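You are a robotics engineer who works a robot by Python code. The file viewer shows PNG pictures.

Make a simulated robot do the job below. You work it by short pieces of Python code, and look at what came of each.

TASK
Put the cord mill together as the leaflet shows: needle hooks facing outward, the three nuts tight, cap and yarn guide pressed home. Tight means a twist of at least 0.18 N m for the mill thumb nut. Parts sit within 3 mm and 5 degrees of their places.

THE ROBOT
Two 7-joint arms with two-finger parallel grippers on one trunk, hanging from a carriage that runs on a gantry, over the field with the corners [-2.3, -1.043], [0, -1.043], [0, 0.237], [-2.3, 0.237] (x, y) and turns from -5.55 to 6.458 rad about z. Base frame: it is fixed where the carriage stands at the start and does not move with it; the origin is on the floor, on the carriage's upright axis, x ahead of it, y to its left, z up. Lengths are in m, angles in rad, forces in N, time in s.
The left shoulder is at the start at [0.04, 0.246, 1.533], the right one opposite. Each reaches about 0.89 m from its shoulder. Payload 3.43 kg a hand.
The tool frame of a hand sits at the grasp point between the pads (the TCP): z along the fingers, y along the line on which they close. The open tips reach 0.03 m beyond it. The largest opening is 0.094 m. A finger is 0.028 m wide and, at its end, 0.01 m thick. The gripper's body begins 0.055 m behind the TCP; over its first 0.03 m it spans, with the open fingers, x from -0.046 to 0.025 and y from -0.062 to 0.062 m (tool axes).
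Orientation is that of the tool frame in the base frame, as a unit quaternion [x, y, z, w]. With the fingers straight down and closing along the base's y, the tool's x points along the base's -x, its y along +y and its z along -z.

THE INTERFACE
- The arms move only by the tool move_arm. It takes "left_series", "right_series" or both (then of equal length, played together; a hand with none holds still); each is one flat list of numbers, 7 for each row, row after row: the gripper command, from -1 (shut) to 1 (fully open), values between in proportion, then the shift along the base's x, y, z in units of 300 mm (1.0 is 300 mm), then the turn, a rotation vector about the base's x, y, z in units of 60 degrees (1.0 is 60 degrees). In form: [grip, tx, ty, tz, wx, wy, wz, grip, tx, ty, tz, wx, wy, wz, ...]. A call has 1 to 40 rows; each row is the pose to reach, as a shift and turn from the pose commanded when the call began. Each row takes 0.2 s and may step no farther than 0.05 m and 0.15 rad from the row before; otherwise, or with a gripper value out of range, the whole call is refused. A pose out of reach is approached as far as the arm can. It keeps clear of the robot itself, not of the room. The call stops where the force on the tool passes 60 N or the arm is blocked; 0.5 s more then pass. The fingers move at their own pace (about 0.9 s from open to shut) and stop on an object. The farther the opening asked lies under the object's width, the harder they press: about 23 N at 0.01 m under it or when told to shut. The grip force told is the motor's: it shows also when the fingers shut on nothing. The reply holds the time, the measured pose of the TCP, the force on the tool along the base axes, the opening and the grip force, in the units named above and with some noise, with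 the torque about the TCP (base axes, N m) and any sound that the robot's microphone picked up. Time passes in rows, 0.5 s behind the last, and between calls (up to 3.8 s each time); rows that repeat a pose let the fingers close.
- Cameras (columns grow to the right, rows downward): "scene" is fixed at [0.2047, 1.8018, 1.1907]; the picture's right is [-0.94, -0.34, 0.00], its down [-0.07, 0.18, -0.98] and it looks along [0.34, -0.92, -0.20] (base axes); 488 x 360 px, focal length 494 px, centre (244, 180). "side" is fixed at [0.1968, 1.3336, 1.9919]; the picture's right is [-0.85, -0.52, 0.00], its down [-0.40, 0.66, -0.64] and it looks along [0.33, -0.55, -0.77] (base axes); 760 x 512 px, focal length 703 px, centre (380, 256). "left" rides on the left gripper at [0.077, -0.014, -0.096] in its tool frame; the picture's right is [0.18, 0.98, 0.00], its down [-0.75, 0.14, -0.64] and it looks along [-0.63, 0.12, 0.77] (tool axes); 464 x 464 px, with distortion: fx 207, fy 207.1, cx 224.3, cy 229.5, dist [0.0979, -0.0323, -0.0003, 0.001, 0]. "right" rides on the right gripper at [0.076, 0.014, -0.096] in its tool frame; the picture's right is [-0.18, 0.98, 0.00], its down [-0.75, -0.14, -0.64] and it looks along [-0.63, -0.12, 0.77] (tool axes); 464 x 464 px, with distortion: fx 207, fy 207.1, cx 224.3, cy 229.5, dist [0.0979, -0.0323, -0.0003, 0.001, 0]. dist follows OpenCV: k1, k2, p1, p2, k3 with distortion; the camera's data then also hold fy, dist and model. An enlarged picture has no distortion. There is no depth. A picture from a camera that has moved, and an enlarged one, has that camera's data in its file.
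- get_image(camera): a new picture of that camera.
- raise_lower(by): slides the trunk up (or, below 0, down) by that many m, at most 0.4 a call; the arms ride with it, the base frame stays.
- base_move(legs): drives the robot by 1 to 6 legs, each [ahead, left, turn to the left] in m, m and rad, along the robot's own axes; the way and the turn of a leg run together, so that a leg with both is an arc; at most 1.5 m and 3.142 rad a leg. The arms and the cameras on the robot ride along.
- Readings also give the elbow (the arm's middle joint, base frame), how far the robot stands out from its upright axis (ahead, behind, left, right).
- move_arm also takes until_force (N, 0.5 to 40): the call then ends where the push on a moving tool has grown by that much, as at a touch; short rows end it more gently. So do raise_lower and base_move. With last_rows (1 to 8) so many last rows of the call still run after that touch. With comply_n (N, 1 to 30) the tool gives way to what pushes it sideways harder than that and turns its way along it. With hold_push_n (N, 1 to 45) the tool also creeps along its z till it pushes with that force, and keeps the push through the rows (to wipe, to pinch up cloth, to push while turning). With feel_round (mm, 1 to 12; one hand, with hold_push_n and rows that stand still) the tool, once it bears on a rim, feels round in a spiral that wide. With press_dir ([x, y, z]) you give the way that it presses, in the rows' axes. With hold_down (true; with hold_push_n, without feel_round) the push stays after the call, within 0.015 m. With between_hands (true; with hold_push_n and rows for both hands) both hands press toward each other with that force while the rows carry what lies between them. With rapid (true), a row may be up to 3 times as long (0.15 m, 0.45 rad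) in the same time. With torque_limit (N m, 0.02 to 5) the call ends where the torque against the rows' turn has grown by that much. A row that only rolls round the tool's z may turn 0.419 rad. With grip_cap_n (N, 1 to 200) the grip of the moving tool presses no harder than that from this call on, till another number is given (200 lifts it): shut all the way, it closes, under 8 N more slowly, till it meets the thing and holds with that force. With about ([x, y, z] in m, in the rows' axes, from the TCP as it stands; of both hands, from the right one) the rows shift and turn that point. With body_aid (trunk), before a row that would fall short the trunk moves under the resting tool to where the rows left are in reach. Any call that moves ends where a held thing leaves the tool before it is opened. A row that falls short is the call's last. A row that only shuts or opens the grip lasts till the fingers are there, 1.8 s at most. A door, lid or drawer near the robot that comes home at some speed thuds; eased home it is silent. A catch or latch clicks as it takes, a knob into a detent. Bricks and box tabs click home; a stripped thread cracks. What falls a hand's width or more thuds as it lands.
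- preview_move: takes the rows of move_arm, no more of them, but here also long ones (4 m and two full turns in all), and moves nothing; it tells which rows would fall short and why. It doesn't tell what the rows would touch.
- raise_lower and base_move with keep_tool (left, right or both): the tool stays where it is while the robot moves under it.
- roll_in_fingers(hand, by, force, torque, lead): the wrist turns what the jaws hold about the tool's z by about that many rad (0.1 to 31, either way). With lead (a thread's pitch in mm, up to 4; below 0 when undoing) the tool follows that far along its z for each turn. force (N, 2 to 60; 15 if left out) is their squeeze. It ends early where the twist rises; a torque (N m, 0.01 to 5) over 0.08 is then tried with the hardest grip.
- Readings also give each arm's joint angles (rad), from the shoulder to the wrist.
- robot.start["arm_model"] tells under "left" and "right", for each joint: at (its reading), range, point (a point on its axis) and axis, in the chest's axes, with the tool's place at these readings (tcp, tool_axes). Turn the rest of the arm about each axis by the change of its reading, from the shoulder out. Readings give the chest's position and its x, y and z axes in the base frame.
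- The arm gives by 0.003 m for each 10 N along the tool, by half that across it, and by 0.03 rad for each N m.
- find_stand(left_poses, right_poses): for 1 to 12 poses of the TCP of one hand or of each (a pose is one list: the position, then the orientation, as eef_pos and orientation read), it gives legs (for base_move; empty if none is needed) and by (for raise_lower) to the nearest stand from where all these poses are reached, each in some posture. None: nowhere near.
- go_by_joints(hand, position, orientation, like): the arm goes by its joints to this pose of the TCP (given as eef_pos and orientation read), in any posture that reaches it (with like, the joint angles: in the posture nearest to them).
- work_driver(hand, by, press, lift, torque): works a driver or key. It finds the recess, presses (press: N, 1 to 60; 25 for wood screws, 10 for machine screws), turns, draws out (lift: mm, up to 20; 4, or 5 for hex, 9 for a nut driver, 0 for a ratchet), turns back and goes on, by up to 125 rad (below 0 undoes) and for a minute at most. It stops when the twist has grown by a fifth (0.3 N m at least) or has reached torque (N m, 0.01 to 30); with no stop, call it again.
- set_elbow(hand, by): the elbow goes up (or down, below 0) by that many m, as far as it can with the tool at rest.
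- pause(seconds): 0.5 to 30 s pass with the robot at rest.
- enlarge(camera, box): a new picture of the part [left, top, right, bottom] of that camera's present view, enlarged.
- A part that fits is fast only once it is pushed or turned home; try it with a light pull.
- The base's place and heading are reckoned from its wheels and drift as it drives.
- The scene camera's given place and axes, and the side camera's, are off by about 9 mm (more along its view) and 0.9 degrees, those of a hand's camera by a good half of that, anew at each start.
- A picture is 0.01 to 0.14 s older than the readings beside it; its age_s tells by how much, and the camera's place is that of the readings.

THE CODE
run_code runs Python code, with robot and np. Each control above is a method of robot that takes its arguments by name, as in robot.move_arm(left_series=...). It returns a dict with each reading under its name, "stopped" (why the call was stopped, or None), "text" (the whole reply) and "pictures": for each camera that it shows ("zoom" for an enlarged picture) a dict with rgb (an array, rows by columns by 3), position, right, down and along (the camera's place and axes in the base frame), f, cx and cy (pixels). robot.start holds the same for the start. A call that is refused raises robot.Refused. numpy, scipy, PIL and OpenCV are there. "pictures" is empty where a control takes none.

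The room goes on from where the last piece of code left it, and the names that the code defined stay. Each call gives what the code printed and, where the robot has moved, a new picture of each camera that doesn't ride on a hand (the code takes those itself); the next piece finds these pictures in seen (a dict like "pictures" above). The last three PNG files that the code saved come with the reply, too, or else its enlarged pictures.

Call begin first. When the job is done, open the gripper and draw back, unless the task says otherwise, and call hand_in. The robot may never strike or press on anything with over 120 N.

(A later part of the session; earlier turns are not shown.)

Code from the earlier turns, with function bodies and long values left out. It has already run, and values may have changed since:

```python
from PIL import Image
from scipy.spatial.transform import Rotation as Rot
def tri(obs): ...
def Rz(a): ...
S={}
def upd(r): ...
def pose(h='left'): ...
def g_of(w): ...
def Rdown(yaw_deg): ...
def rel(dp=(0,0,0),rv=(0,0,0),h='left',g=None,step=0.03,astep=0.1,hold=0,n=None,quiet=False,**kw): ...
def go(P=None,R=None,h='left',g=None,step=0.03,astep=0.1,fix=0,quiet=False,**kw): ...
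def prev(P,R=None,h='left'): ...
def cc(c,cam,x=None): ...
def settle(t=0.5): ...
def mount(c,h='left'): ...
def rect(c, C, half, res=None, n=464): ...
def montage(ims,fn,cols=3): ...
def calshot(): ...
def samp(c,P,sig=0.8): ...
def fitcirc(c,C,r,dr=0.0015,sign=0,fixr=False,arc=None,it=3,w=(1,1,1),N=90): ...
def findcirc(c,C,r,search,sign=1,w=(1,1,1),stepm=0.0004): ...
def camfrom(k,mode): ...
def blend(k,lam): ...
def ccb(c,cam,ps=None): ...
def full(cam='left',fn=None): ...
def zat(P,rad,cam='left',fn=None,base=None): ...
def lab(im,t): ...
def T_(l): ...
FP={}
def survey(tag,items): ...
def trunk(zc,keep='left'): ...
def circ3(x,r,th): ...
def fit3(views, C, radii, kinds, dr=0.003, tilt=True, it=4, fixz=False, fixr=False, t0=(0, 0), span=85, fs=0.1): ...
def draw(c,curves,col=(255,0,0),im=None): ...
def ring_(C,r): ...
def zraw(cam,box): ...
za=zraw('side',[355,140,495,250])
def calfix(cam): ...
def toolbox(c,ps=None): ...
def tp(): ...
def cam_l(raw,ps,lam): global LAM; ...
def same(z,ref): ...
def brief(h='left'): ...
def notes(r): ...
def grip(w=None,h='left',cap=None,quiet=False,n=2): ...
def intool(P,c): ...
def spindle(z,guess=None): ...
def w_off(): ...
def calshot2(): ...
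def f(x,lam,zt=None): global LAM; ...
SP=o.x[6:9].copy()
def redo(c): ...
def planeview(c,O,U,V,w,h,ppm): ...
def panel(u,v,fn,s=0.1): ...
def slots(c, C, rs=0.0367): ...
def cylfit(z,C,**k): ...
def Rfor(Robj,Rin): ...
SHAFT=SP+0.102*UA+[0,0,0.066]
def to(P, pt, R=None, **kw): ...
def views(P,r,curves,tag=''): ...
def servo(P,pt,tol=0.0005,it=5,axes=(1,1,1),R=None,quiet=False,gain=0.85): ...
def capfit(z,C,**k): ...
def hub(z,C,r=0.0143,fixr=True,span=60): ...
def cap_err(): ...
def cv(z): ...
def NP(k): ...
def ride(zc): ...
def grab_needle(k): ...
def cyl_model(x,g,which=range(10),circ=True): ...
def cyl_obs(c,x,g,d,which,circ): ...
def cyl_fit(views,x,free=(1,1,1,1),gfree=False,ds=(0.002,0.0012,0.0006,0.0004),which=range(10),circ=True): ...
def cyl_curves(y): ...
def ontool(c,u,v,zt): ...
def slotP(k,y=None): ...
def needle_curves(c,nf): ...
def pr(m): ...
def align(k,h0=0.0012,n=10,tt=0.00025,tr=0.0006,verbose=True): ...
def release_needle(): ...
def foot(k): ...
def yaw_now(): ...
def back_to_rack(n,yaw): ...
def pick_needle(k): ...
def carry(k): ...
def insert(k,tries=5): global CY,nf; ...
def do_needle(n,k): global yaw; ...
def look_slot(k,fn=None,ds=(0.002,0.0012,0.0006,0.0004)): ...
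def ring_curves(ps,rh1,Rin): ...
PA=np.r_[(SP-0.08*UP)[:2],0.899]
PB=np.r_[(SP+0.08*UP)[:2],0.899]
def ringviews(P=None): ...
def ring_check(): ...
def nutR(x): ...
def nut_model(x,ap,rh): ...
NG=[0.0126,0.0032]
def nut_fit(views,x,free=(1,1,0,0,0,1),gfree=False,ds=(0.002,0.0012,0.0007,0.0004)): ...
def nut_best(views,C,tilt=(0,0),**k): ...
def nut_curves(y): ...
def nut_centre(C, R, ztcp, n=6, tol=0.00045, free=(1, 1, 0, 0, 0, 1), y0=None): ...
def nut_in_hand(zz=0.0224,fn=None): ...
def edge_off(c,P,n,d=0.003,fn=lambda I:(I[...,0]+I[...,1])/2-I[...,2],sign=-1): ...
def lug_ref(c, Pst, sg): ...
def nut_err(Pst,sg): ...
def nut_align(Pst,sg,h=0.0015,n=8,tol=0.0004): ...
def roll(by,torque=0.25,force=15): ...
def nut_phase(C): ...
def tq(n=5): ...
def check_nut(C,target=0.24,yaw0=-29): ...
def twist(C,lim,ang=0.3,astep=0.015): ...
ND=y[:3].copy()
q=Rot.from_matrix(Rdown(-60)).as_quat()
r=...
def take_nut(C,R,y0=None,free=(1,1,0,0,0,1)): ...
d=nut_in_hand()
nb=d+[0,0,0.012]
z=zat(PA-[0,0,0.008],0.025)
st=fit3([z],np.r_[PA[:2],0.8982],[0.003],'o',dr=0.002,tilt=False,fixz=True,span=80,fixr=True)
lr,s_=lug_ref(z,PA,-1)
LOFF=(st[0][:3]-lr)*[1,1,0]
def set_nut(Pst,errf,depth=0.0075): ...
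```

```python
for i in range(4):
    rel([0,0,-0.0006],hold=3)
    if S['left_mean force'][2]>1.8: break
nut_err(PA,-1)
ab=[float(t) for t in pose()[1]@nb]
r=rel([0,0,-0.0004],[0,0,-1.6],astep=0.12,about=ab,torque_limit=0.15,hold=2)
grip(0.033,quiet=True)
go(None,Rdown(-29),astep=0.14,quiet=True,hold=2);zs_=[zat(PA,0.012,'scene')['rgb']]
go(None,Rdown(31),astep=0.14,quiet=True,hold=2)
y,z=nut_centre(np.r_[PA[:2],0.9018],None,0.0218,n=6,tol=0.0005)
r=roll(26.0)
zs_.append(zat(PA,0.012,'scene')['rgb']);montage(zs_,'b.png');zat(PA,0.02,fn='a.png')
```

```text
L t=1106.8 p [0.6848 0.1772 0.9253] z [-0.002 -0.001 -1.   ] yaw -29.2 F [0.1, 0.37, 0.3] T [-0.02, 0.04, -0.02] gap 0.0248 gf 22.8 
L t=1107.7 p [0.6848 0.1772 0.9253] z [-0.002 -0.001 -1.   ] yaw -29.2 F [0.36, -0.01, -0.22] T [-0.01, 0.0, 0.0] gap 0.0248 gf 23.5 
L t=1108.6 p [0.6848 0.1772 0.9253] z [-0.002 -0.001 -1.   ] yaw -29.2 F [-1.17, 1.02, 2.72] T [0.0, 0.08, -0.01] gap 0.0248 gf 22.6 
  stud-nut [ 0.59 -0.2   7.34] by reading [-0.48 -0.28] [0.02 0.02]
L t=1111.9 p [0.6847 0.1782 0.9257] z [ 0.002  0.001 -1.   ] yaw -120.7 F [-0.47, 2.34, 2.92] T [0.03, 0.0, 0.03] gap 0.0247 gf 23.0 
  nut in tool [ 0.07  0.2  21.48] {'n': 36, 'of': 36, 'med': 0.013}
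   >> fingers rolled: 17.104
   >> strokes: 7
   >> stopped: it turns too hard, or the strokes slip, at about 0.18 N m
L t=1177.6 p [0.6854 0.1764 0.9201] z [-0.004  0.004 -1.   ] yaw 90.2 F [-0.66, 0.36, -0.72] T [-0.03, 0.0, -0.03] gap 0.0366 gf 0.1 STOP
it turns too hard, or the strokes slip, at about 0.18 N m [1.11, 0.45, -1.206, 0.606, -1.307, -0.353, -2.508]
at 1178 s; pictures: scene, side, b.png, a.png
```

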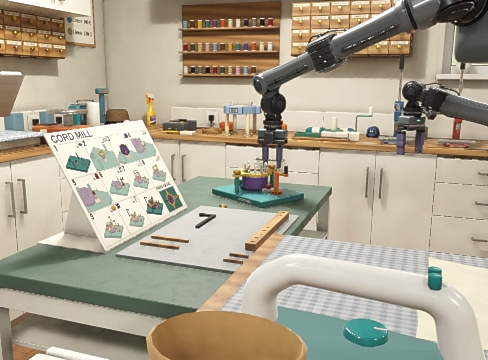

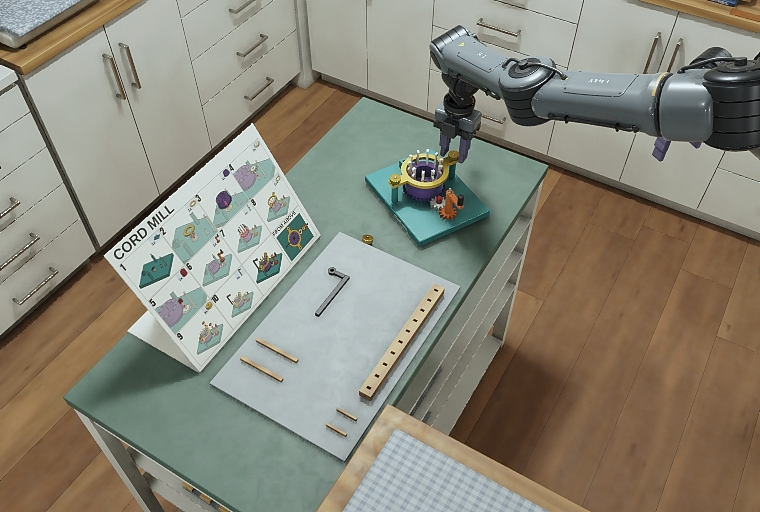

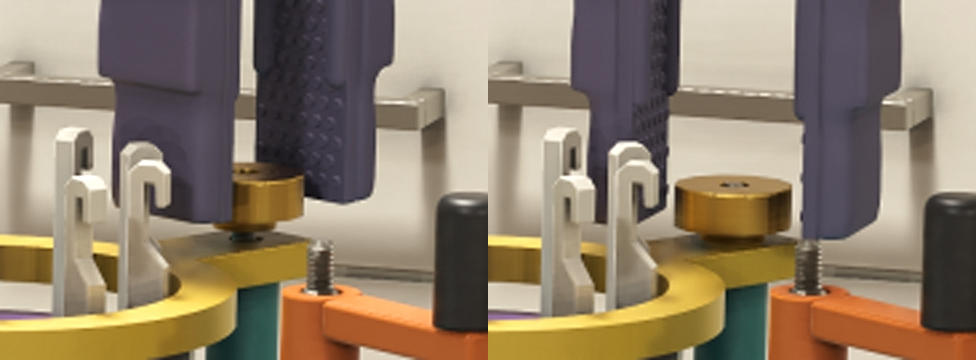

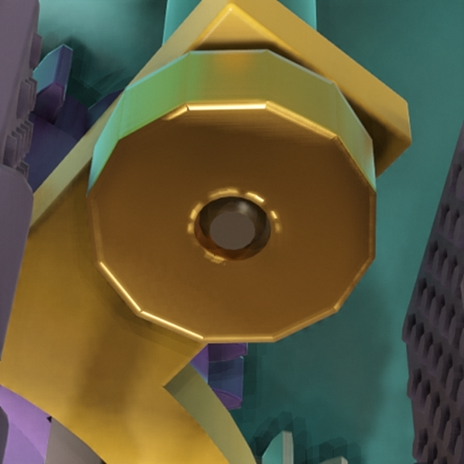

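```python
def tighten(C,lim=0.30,maxang=1.2):
    y,z=nut_centre(C,None,0.0212,n=5,tol=0.0005)
    ph=(np.degrees(y[5])-yaw_now()-23.3+15)%30-15
    rel([0,0,0],[0,0,np.radians(ph)],quiet=True,hold=1)
    grip(0.029,quiet=True);grip(0.010,cap=200);done=0
    while done<maxang:
        r=twist(C,lim,0.4);done+=0.4
        if r['stopped']: break
    return r
grip(0.034,quiet=True)
rel([0,0,0],[0,0,2.4],astep=0.14,hold=2);print(S['left_joint angles'])
C=np.r_[PA[:2],0.8988]
r=tighten(C);zat(PA,0.02,fn='a.png')
```

```text
L t=1182.7 p [0.685  0.1766 0.9205] z [-0.003 -0.003 -1.   ] yaw -131.8 F [0.49, 0.34, -0.07] T [0.01, -0.01, -0.03] gap 0.0334 gf 0.1 
[0.972, 0.419, -0.719, 0.586, -1.342, -0.738, -0.298]
  nut in tool [ 0.95 -0.46 21.66] {'n': 43, 'of': 49, 'med': 0.04}
  nut in tool [-0.33 -0.73 21.21] {'n': 37, 'of': 49, 'med': 0.051}
  nut in tool [ 0.22 -0.52 21.1 ] {'n': 38, 'of': 48, 'med': 0.057}
  nut in tool [ 0.21 -0.53 20.99] {'n': 43, 'of': 47, 'med': 0.048}
  nut in tool [ 0.19 -0.54 21.05] {'n': 42, 'of': 48, 'med': 0.049}
L t=1187.8 p [0.6853 0.1775 0.9198] z [-0.003 -0.003 -1.   ] yaw -130.5 F [0.69, -0.24, -0.28] T [-0.02, 0.01, 0.03] gap 0.0233 gf 23.6 
  limit 0.30: hand turned 22.4 nut turned 20.6, Tz 0.23 then 0.090 [4.7, -1.2, 0.4] False
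  limit 0.30: hand turned 22.6 nut turned 17.7, Tz 0.19 then 0.120 [2.8, -2.2, -0.3] False
  limit 0.30: hand turned -337.2 nut turned 6.5, Tz 0.14 then 0.103 [-2.0, -0.6, 0.6] False
at 1220 s; pictures: scene, side, a.png
```

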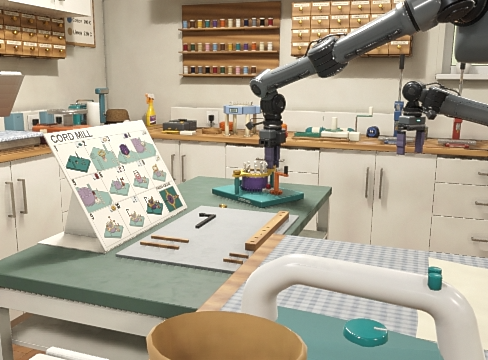

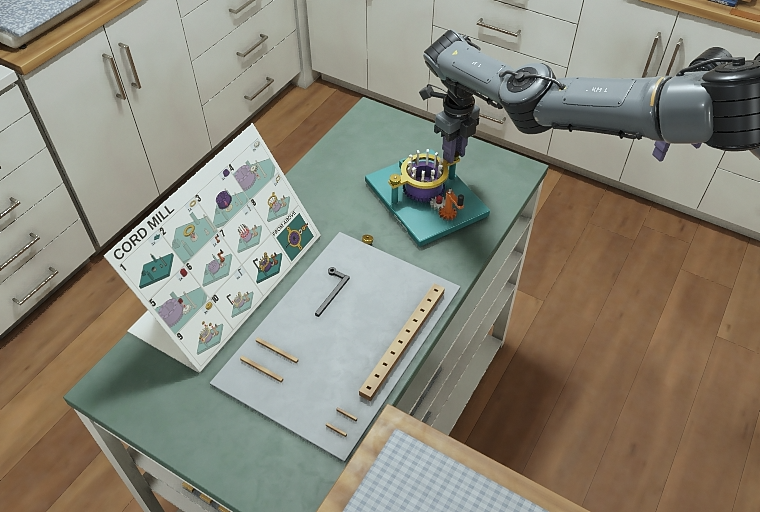

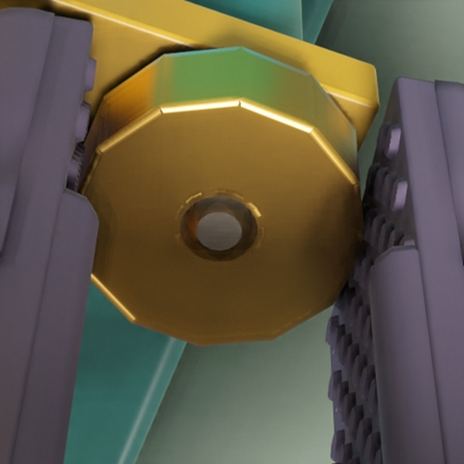

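```python
grip(0.034);rel([0,0,0.06],step=0.01,until_force=4)
zb0=cc(za,'side');zb1=cc(zraw('side',[355,140,495,250]),'side')
Image.fromarray(draw(zb1,[ring_(np.r_[PA[:2],0.899],0.003),ring_(np.r_[PB[:2],0.899],0.003),ring_(SHAFT,0.003),ring_(FP['socket'],0.003)])).save('a.png')
settle();z=zat(SP,0.13,fn='b.png')
```

```text
L t=1220.6 p [0.6848 0.1779 0.9202] z [-0.009 -0.003 -1.   ] yaw 160.8 F [-0.83, -0.43, 0.08] T [0.01, 0.01, 0.02] gap 0.0338 gf 0.1 
L t=1223.5 p [0.6838 0.1784 0.9816] z [-0.002  0.    -1.   ] yaw 160.8 F [-0.4, 0.1, 0.0] T [0.05, -0.02, 0.01] gap 0.0338 gf 0.1
at 1224 s; pictures: scene, side, a.png, b.png
```

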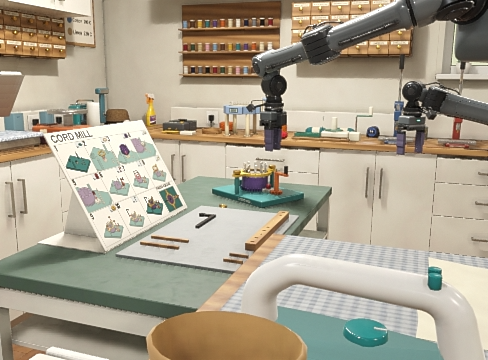

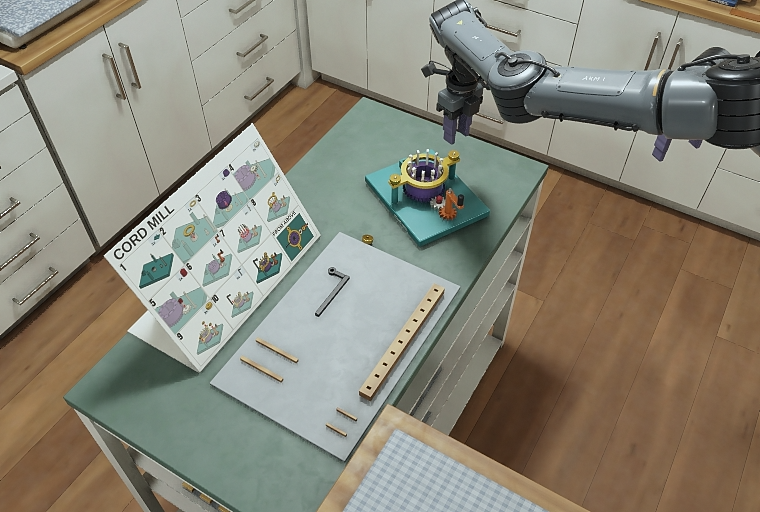

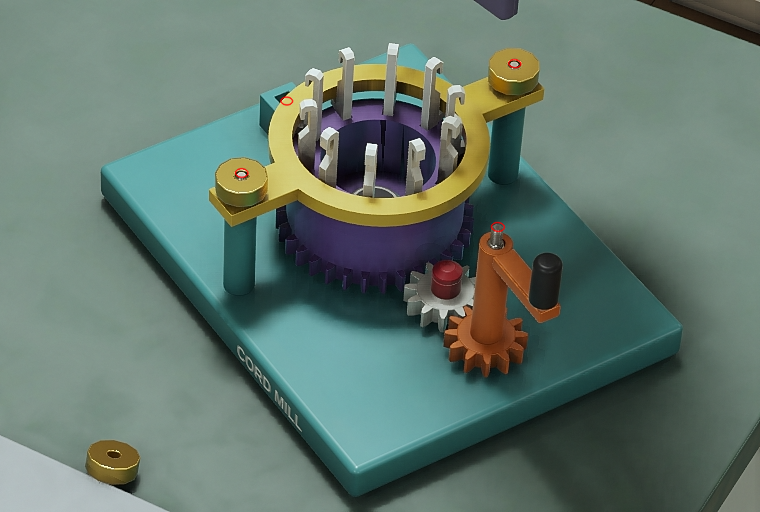

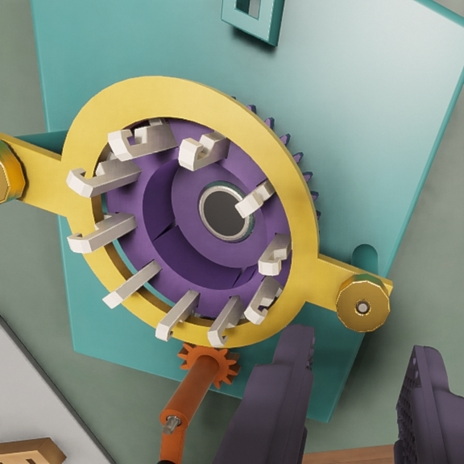

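```python
rel([0,0,0],[0,0,1.2],astep=0.14,quiet=True)
go([PA[0],PA[1],0.935],None,step=0.01,quiet=True,hold=2)
def test_nut(C,lim=0.25):
    y,z=nut_centre(C,None,0.0212,n=5,tol=0.0005)
    ph=(np.degrees(y[5])-yaw_now()-23.3+15)%30-15
    rel([0,0,0],[0,0,np.radians(ph)],quiet=True,hold=1)
    grip(0.029,quiet=True);grip(0.010,cap=200);print('   at rest',tq(3))
    r=twist(C,lim,0.2);grip(0.034,quiet=True);return r
r=test_nut(C);zat(PA,0.02,fn='a.png')
```

```text
nut in tool [-0.25 -1.67 35.29] {'n': 50, 'of': 56, 'med': 0.051}
  nut in tool [ 0.86  0.93 21.58] {'n': 48, 'of': 54, 'med': 0.03}
  nut in tool [-0.28  0.8  22.36] {'n': 41, 'of': 54, 'med': 0.043}
  nut in tool [-0.45  0.44 22.4 ] {'n': 47, 'of': 54, 'med': 0.07}
  nut in tool [-0.3   0.41 22.36] {'n': 48, 'of': 55, 'med': 0.051}
L t=1234.4 p [0.6847 0.1766 0.9185] z [-0.003 -0.005 -1.   ] yaw -144.4 F [-0.54, 0.83, 0.32] T [-0.03, 0.07, 0.07] gap 0.0247 gf 23.2 
   at rest 0.060000000000000005
  limit 0.25: hand turned 11.3 nut turned 3.3, Tz 0.13 then 0.083 [1.2, -0.1, -0.3] False
at 1244 s; pictures: scene, side, a.png
```

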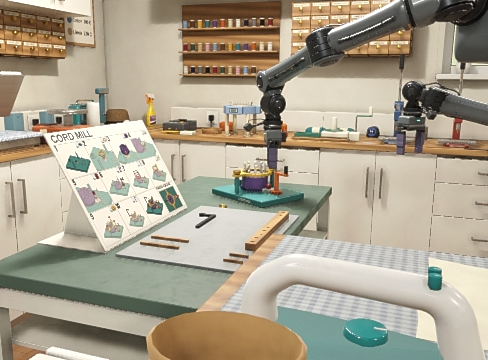

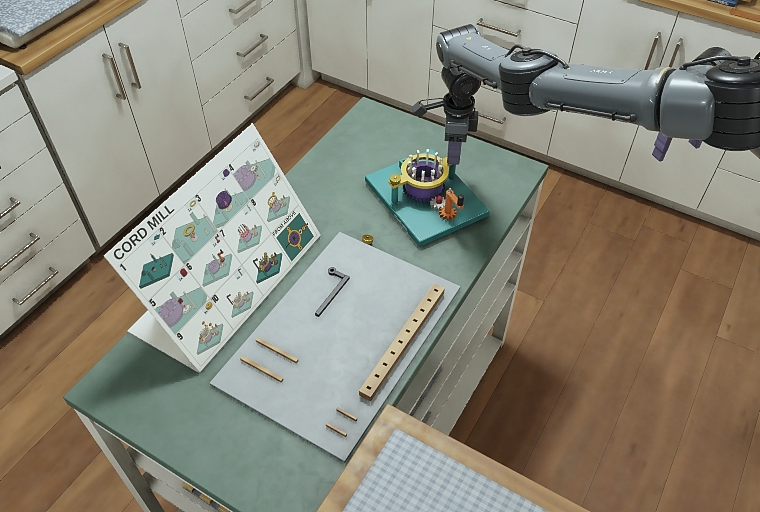

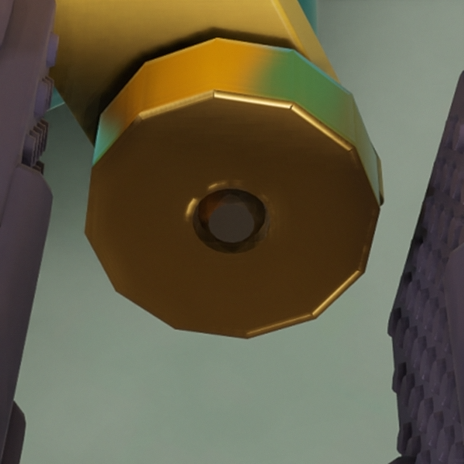

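```python
def flat_grip(maxn=6):
    for i in range(maxn):
        grip(0.010,cap=200,quiet=True);g=S['left_finger_gap'];print('   yaw %.1f gap %.4f'%(yaw_now(),g))
        if g<0.0235: return True
        grip(0.031,quiet=True);rel([0,0,0],[0,0,np.radians(9)],quiet=True,hold=1)
    return False
def relax():
    for i in range(4):
        t=tq(3)
        if abs(t)<0.03: break
        rel([0,0,0],[0,0,np.clip(t*0.06,-0.01,0.01)],quiet=True,hold=1)
    print('   at rest %.3f'%t);return t
flat_grip();relax()
r=twist(C,0.25,0.15);print(S['left_finger_gap']);grip(0.034,quiet=True);zat(PA,0.02,fn='a.png')
```

```text
yaw -155.9 gap 0.0248
   yaw -146.9 gap 0.0244
   yaw -137.8 gap 0.0238
   yaw -129.1 gap 0.0235
   yaw -119.7 gap 0.0245
   yaw -110.8 gap 0.0248
   at rest -0.010
  limit 0.25: hand turned 8.8 nut turned 0.4, Tz 0.05 then 0.010 [0.4, -0.6, -0.5] False
0.0309
at 1268 s; pictures: scene, side, a.png
```

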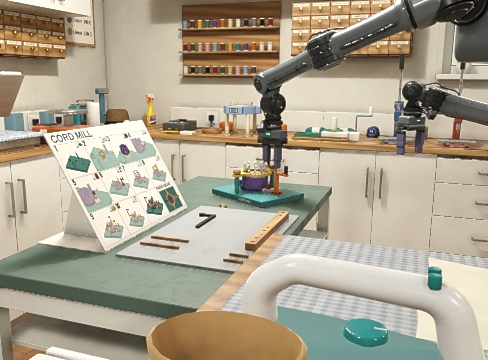

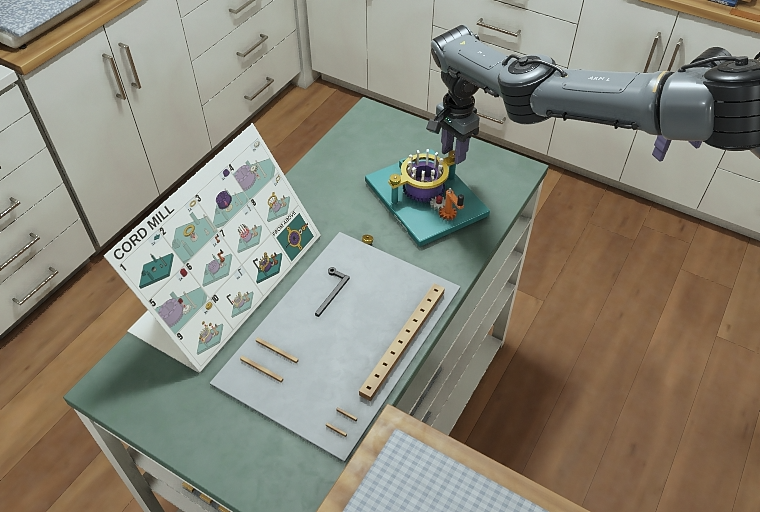

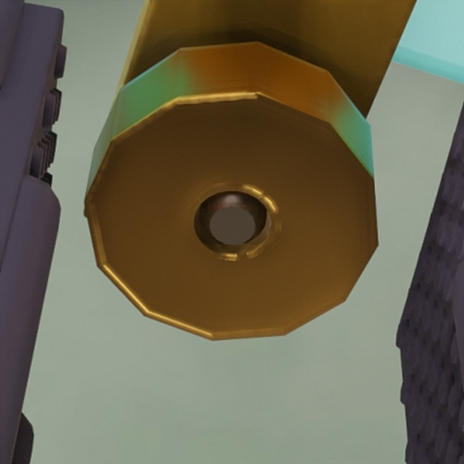

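```python
go(None,Rdown(-132.5),quiet=True,hold=2)
y,z=nut_centre(C,None,0.0212,n=4,tol=0.0005)
grip(0.029,quiet=True);grip(0.010,cap=200);relax()
r=twist(C,0.25,0.15);print(S['left_finger_gap']);zat(PA,0.02,fn='a.png')
```

```text
nut in tool [ 1.4  -0.71 21.37] {'n': 52, 'of': 54, 'med': 0.034}
  nut in tool [ 1.14 -0.87 21.33] {'n': 50, 'of': 55, 'med': 0.039}
  nut in tool [ 0.33 -1.33 21.17] {'n': 51, 'of': 55, 'med': 0.044}
  nut in tool [-1.21 -0.24 22.64] {'n': 36, 'of': 55, 'med': 0.068}
L t=1273.0 p [0.686  0.1783 0.9191] z [ 0.002 -0.004 -1.   ] yaw -132.5 F [0.31, -0.26, -0.05] T [-0.08, 0.05, 0.02] gap 0.0234 gf 23.3 
   at rest 0.010
   >> stopped in row 3 (left hand): the torque grew by the amount asked; the commanded pose is now the measured one
  limit 0.25: hand turned 0.8 nut turned 1.5, Tz -0.01 then -0.027 [0.8, -0.1, 0.8] True
0.0234
at 1277 s; pictures: scene, side, a.png
```

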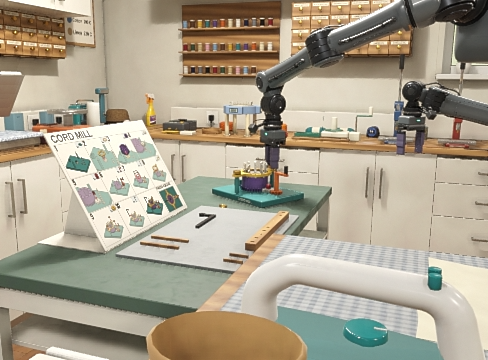

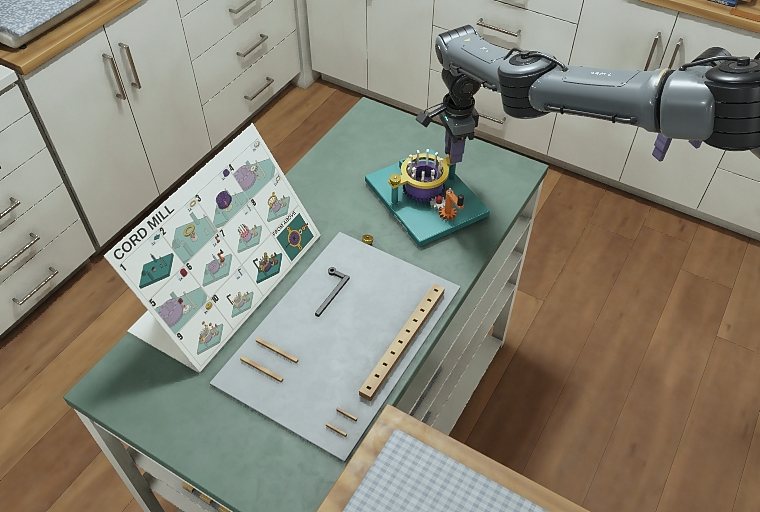

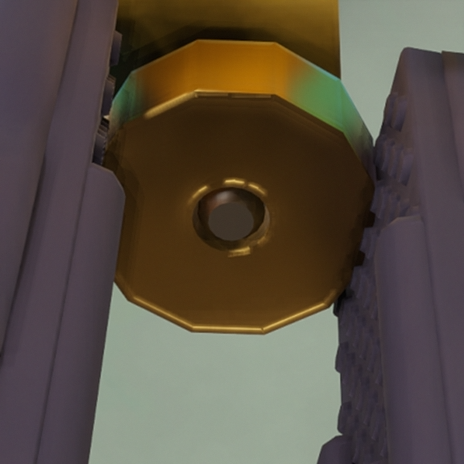

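```python
def normal_posture(yaw=-60):
    ride(min(1.545,S['chest position'][2]+1.06-pose()[0][2]))
    p=pose()[0]
    if p[2]<1.04: go([p[0],p[1],1.04],None,quiet=True)
    go([0.60,0.50,1.05],None,quiet=True);ride(1.545)
    p=pose()[0];q=Rot.from_matrix(Rdown(yaw)).as_quat()
    r=upd(robot.go_by_joints(hand='left',position=[0.62,0.52,1.045],orientation=[float(t) for t in q],like=[0.15,0.15,0.8,1.45,-0.1,-1.65,-1.3]));notes(r);brief();print(S['left_joint angles'])
grip(0.034,quiet=True);rel([0,0,0.03],step=0.01,until_force=4,quiet=True)
normal_posture()
NC=np.array([0.757,0.439,0.816])
go([0.745,0.45,1.03],Rdown(-45),quiet=True);ride(1.41)
VC=[]
for P,yw in(([0.75,0.44,0.885],-90),([0.755,0.44,0.885],-20),([0.755,0.45,0.89],-135)):
    go(P,Rdown(yw),g=g_of(0.05),hold=3,quiet=True);trunk(1.37);VC.append(zat(NC,0.025))
montage([k['rgb'] for k in VC],'a.png');zat(NC,0.02,'side','b.png')
```

```text
L t=1290.6 p [0.6203 0.5193 1.0463] z [ 0.002  0.003 -1.   ] yaw -59.7 F [-0.1, -0.2, -0.1] T [0.01, 0.0, 0.02] gap 0.0344 gf 0.1 
[0.143, 0.143, 0.838, 1.494, -0.106, -1.693, -1.189]
at 1306 s; pictures: scene, side, a.png, b.png
```

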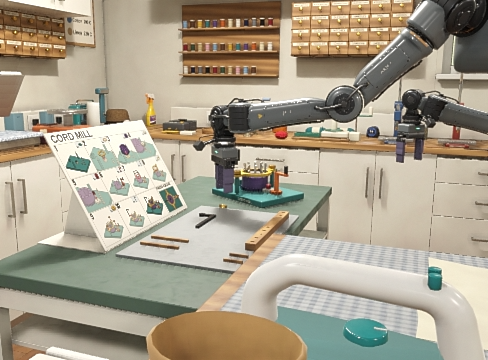

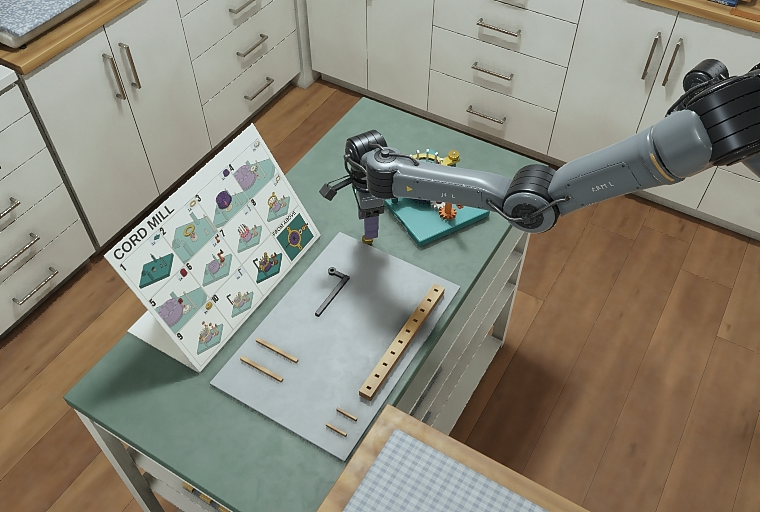

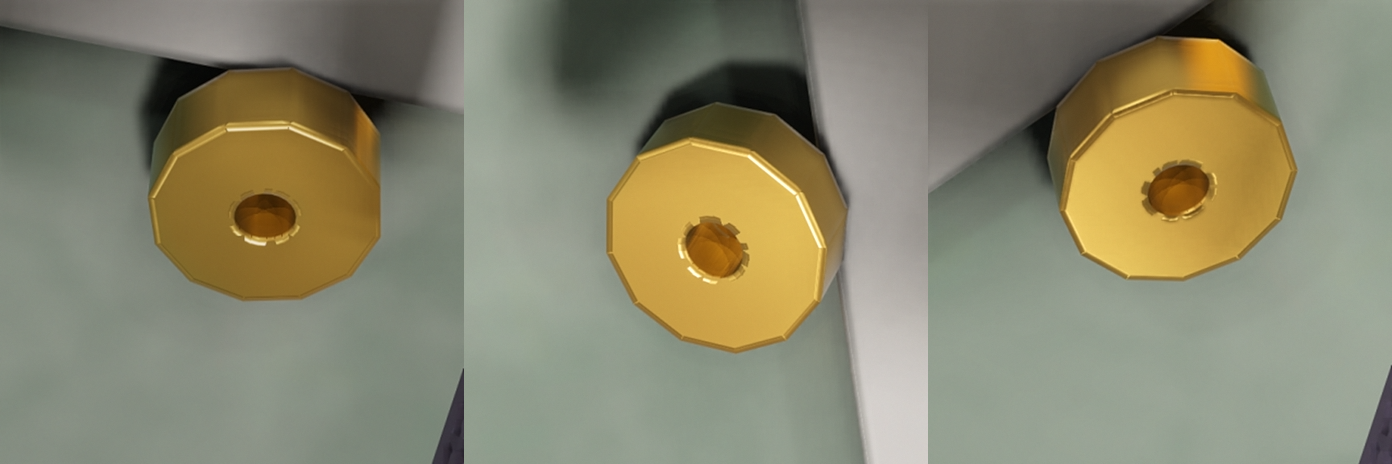

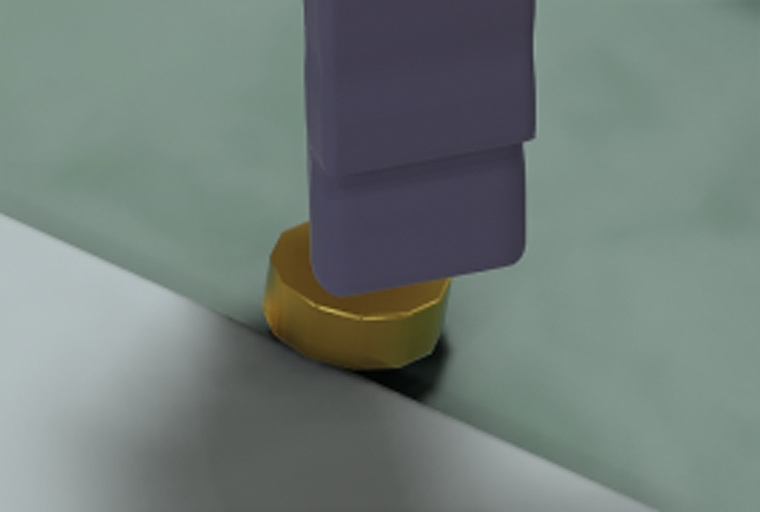

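```python
import inspect
print(brief())
```

```text
L t=1306.1 p [0.7549 0.4495 0.8911] z [-0.001 -0.003 -1.   ] yaw -135.2 F [0.02, -0.14, 0.44] T [-0.04, 0.0, -0.03] gap 0.0505 gf 0.2 
None
at 1306 s; pictures: none, as the robot has not moved
```

```python
C=np.array([0.757,0.439,0.815])
try:
    C=tri([(VC[0],(265,215)),(VC[1],(714-464,250)),(VC[2],(1179-928,192))]);print(C)
except Exception as e: print(e)
```

```text
ray() missing 1 required positional argument: 'v'
at 1306 s; pictures: none, as the robot has not moved
```

```python
C,res=tri([(VC[0],265,215),(VC[1],714-464,250),(VC[2],1179-928,192)]);print(C,res)
y,inf=nut_best(VC,C,tilt=(0.22,0),free=(1,1,1,1,1,1));print(y,inf,np.degrees(y[3:6]))
yC=y.copy()
montage([draw(v,nut_curves(y)) for v in VC],'a.png')
```

```text
[0.7606 0.4402 0.8141] [9.582725336447868e-05, 0.00012746299668095026, 0.0001313844160428669]
[0.7605 0.4401 0.8145 0.3043 0.0001 0.2791 0.0124 0.0033] {'n': 118, 'of': 151, 'med': 0.044} [17.434   0.0085 15.9888]
at 1306 s; pictures: a.png
```

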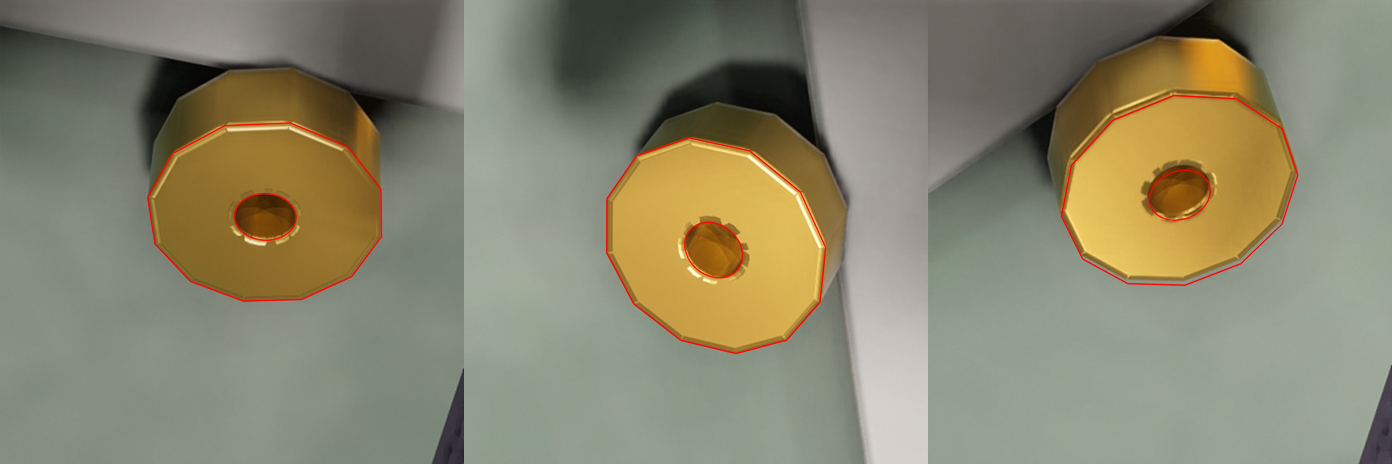

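```python
nC=nutR(yC)[:,2];RC=Rot.from_rotvec([yC[3],yC[4],0]).as_matrix()@Rdown(-90)
go([0.7605,0.445,0.90],Rdown(-90),g=g_of(0.036),step=0.02)
P=yC[:3]+nC*(0.0224+0.03)
print(prev(P,RC))
go(P,RC,step=0.008,astep=0.04,hold=2,until_force=5)
servo(P,np.zeros(3),R=RC,it=3,gain=0.5)
z=zat(yC[:3],0.03);y,inf=nut_fit([z],yC,free=(1,1,0,0,0,1));print(y,inf,intool(y[:3],z)*1e3)
a=draw(z,nut_curves(y));b=zat([0.76,0.39,0.88],0.12,'scene')['rgb'];c=zat([0.76,0.39,0.88],0.12,'side')['rgb']
montage([a,b,c],'a.png');print(S['left_joint angles'])
```

```text
L t=1308.1 p [0.7609 0.4421 0.8991] z [-0.006  0.003 -1.   ] yaw -89.7 F [0.0, 1.1, 0.2] T [0.02, -0.02, -0.05] gap 0.0361 gf 0.1 
every row is in reach
{'stopped': None, 'text': 'every row is in reach', 'every row is in reach': '', 'pictures': {}}
L t=1310.3 p [0.7604 0.4258 0.864 ] z [ 0.002  0.295 -0.955] yaw -90.2 F [0.01, -0.22, -0.19] T [-0.01, -0.01, 0.01] gap 0.0361 gf 0.1 
servo 3 [-0.3 -0.7  0.9] [-4.6 -3.   5.4]
[0.7615 0.4399 0.8145 0.3043 0.0001 0.2714 0.0124 0.0034] {'n': 48, 'of': 54, 'med': 0.038} [-0.8434  0.7421 51.3028]
[0.588, 0.459, 0.103, 0.731, -0.147, -1.473, -1.201]
at 1312 s; pictures: scene, side
```

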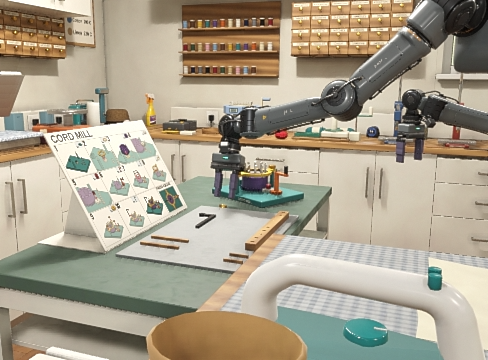

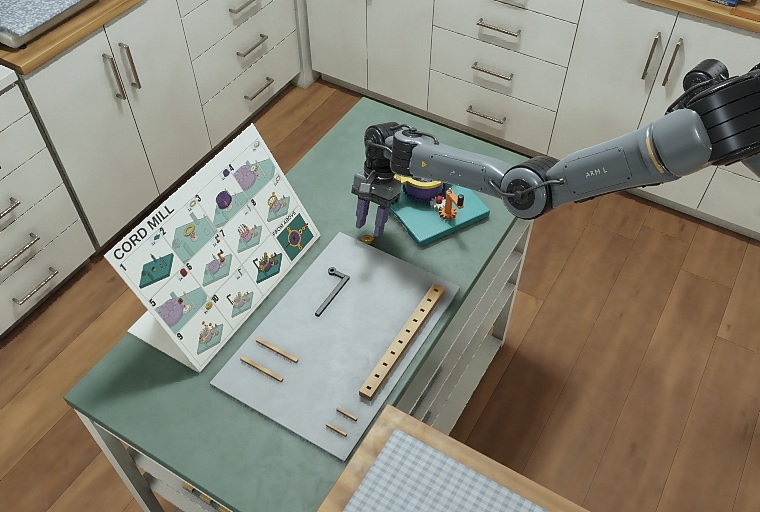

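View a.png

```text
The path a.png is not an absolute path, it should start with `/`. Maybe you meant /a.png?
```

```python
montage([a,b,c],'a.png');import os;print(os.getcwd())
```

```text
/workdir/runs/start0
at 1312 s; pictures: none, as the robot has not moved
```

View /workdir/runs/start0/a.png

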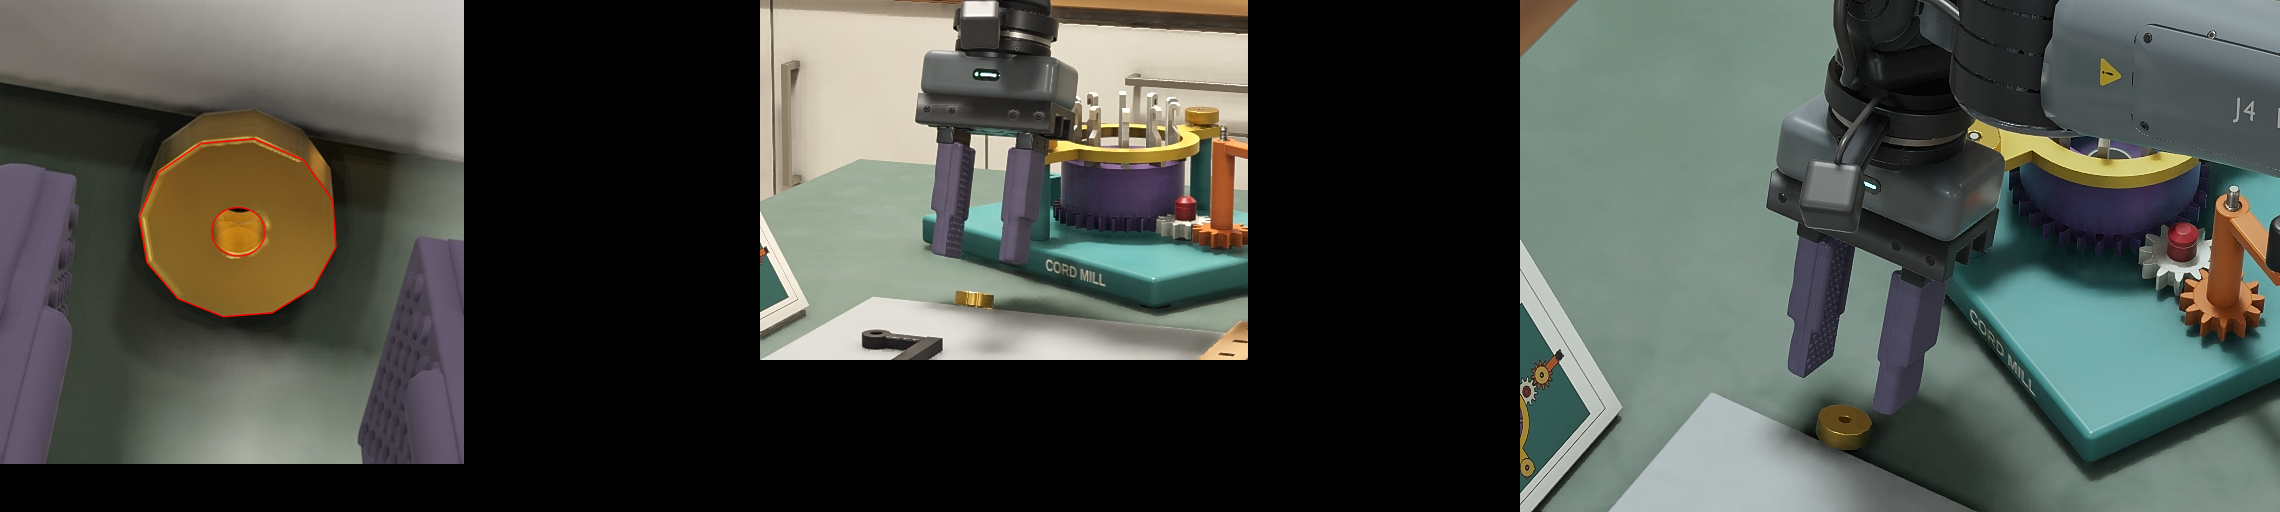

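```python
y,z=nut_centre(y[:3],RC,0.0224,n=7,tol=0.0006,y0=y)
brief();Image.fromarray(draw(z,nut_curves(y))).save('c1.png')
```

```text
nut in tool [-0.84  0.74 51.3 ] {'n': 50, 'of': 53, 'med': 0.037}
  nut in tool [ 1.1  -0.27 24.96] {'n': 48, 'of': 53, 'med': 0.012}
  nut in tool [ 0.43  0.11 23.66] {'n': 50, 'of': 55, 'med': 0.02}
  nut in tool [ 0.   -0.67 23.38] {'n': 47, 'of': 52, 'med': 0.043}
  nut in tool [ 1.13 -0.32 22.42] {'n': 48, 'of': 53, 'med': 0.018}
  nut in tool [ 1.27 -0.3  22.36] {'n': 49, 'of': 54, 'med': 0.021}
  nut in tool [-2.26 -0.17 23.71] {'n': 51, 'of': 57, 'med': 0.041}
L t=1317.7 p [0.7596 0.4338 0.8369] z [-0.002  0.304 -0.953] yaw -90.3 F [0.3, 0.0, -0.9] T [0.01, -0.02, -0.01] gap 0.0361 gf 0.0
at 1318 s; pictures: scene, side, c1.png
```

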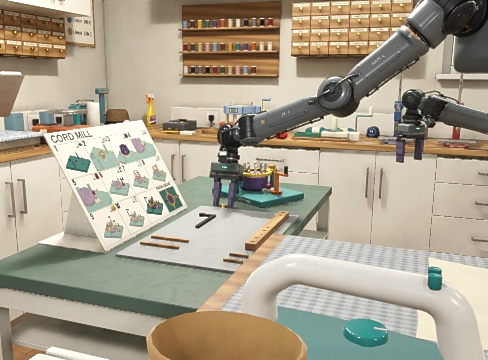

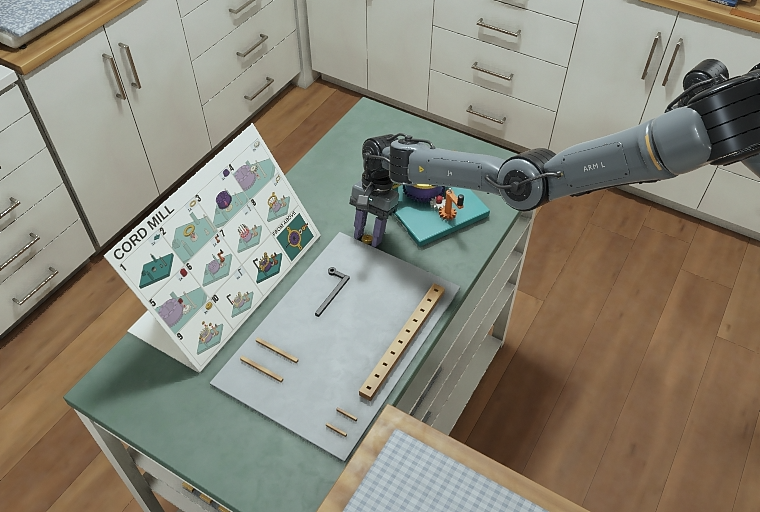

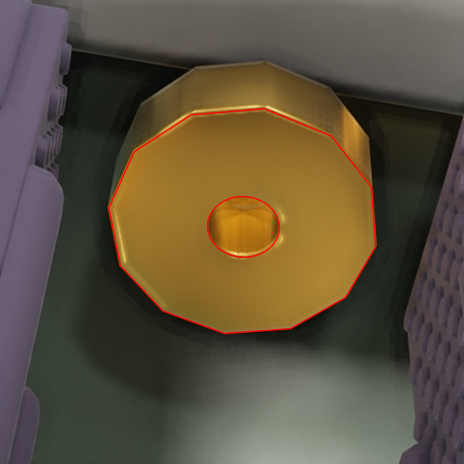

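```python
for i in range(6):
    z=zat(y[:3],0.022);y,inf=nut_fit([z],y);d=intool(y[:3],z);print((d*1e3).round(2),inf)
    if abs(d[0])<0.0008 and abs(d[1])<0.0007 and abs(d[2]-0.0224)<0.001: break
    e=z['tool'][1]@[d[0],d[1],d[2]-0.0224];rel(e*0.3,hold=2,quiet=True)
grip(0.029,quiet=True);grip(0.010,cap=200)
rel(nC*0.025,step=0.004,hold=2)
z=zat(y[:3]+nC*0.025,0.03,fn='c2.png')
```

```text
[-0.71  0.22 23.23] {'n': 47, 'of': 56, 'med': 0.041}
L t=1319.7 p [0.7597 0.4339 0.8369] z [-0.002  0.304 -0.953] yaw -90.3 F [0.11, 0.33, -0.39] T [0.01, 0.02, 0.02] gap 0.025 gf 22.8 
L t=1321.6 p [0.7608 0.425  0.8609] z [-0.002  0.302 -0.953] yaw -90.3 F [0.03, -0.24, -0.24] T [-0.02, 0.03, 0.05] gap 0.025 gf 22.6
at 1322 s; pictures: scene, side, c2.png
```

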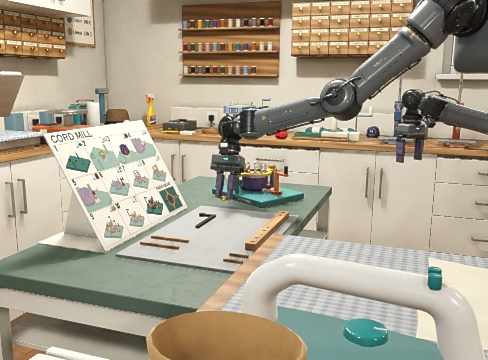

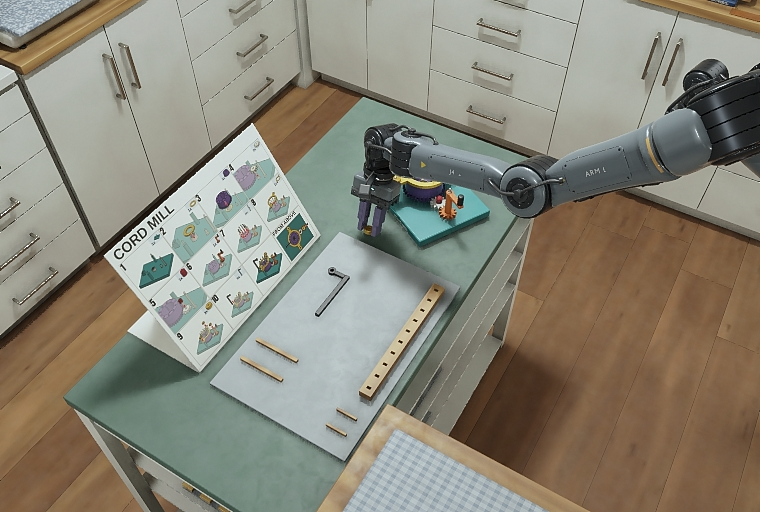

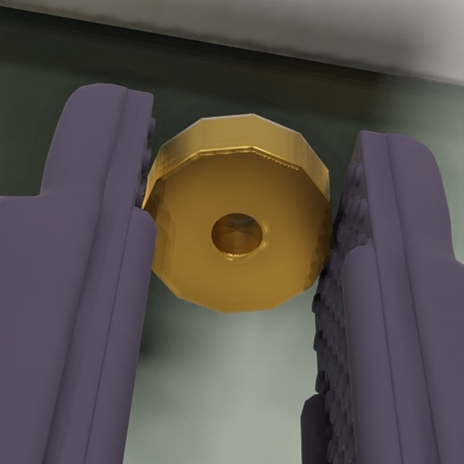

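```python
go([0.755,0.445,0.90],Rdown(-68),step=0.01,astep=0.05,hold=3)
dN=nut_in_hand(zz=0.023,fn='c3.png')
p,R=full()['tool'];Pn=p+R@dN
s=zat(Pn,0.035,'scene');s2=zat(Pn,0.035,'side')
yy=np.r_[Pn,0,0,0,NG,0.0032];y2=yy.copy();y2[2]-=0.009
montage([draw(s,nut_curves(yy)[:1]+nut_curves(y2)[:1]),s['rgb'],s2['rgb']],'c4.png')
```

```text
L t=1324.3 p [0.7559 0.4458 0.898 ] z [ 0.002 -0.001 -1.   ] yaw -67.7 F [0.07, 0.13, -0.17] T [-0.01, 0.0, -0.02] gap 0.025 gf 23.1 
in hand [-0.55 -0.17 23.  ] phase 16.3 {'n': 45, 'of': 45, 'med': 0.022} gap 0.025
at 1324 s; pictures: scene, side, c3.png
```

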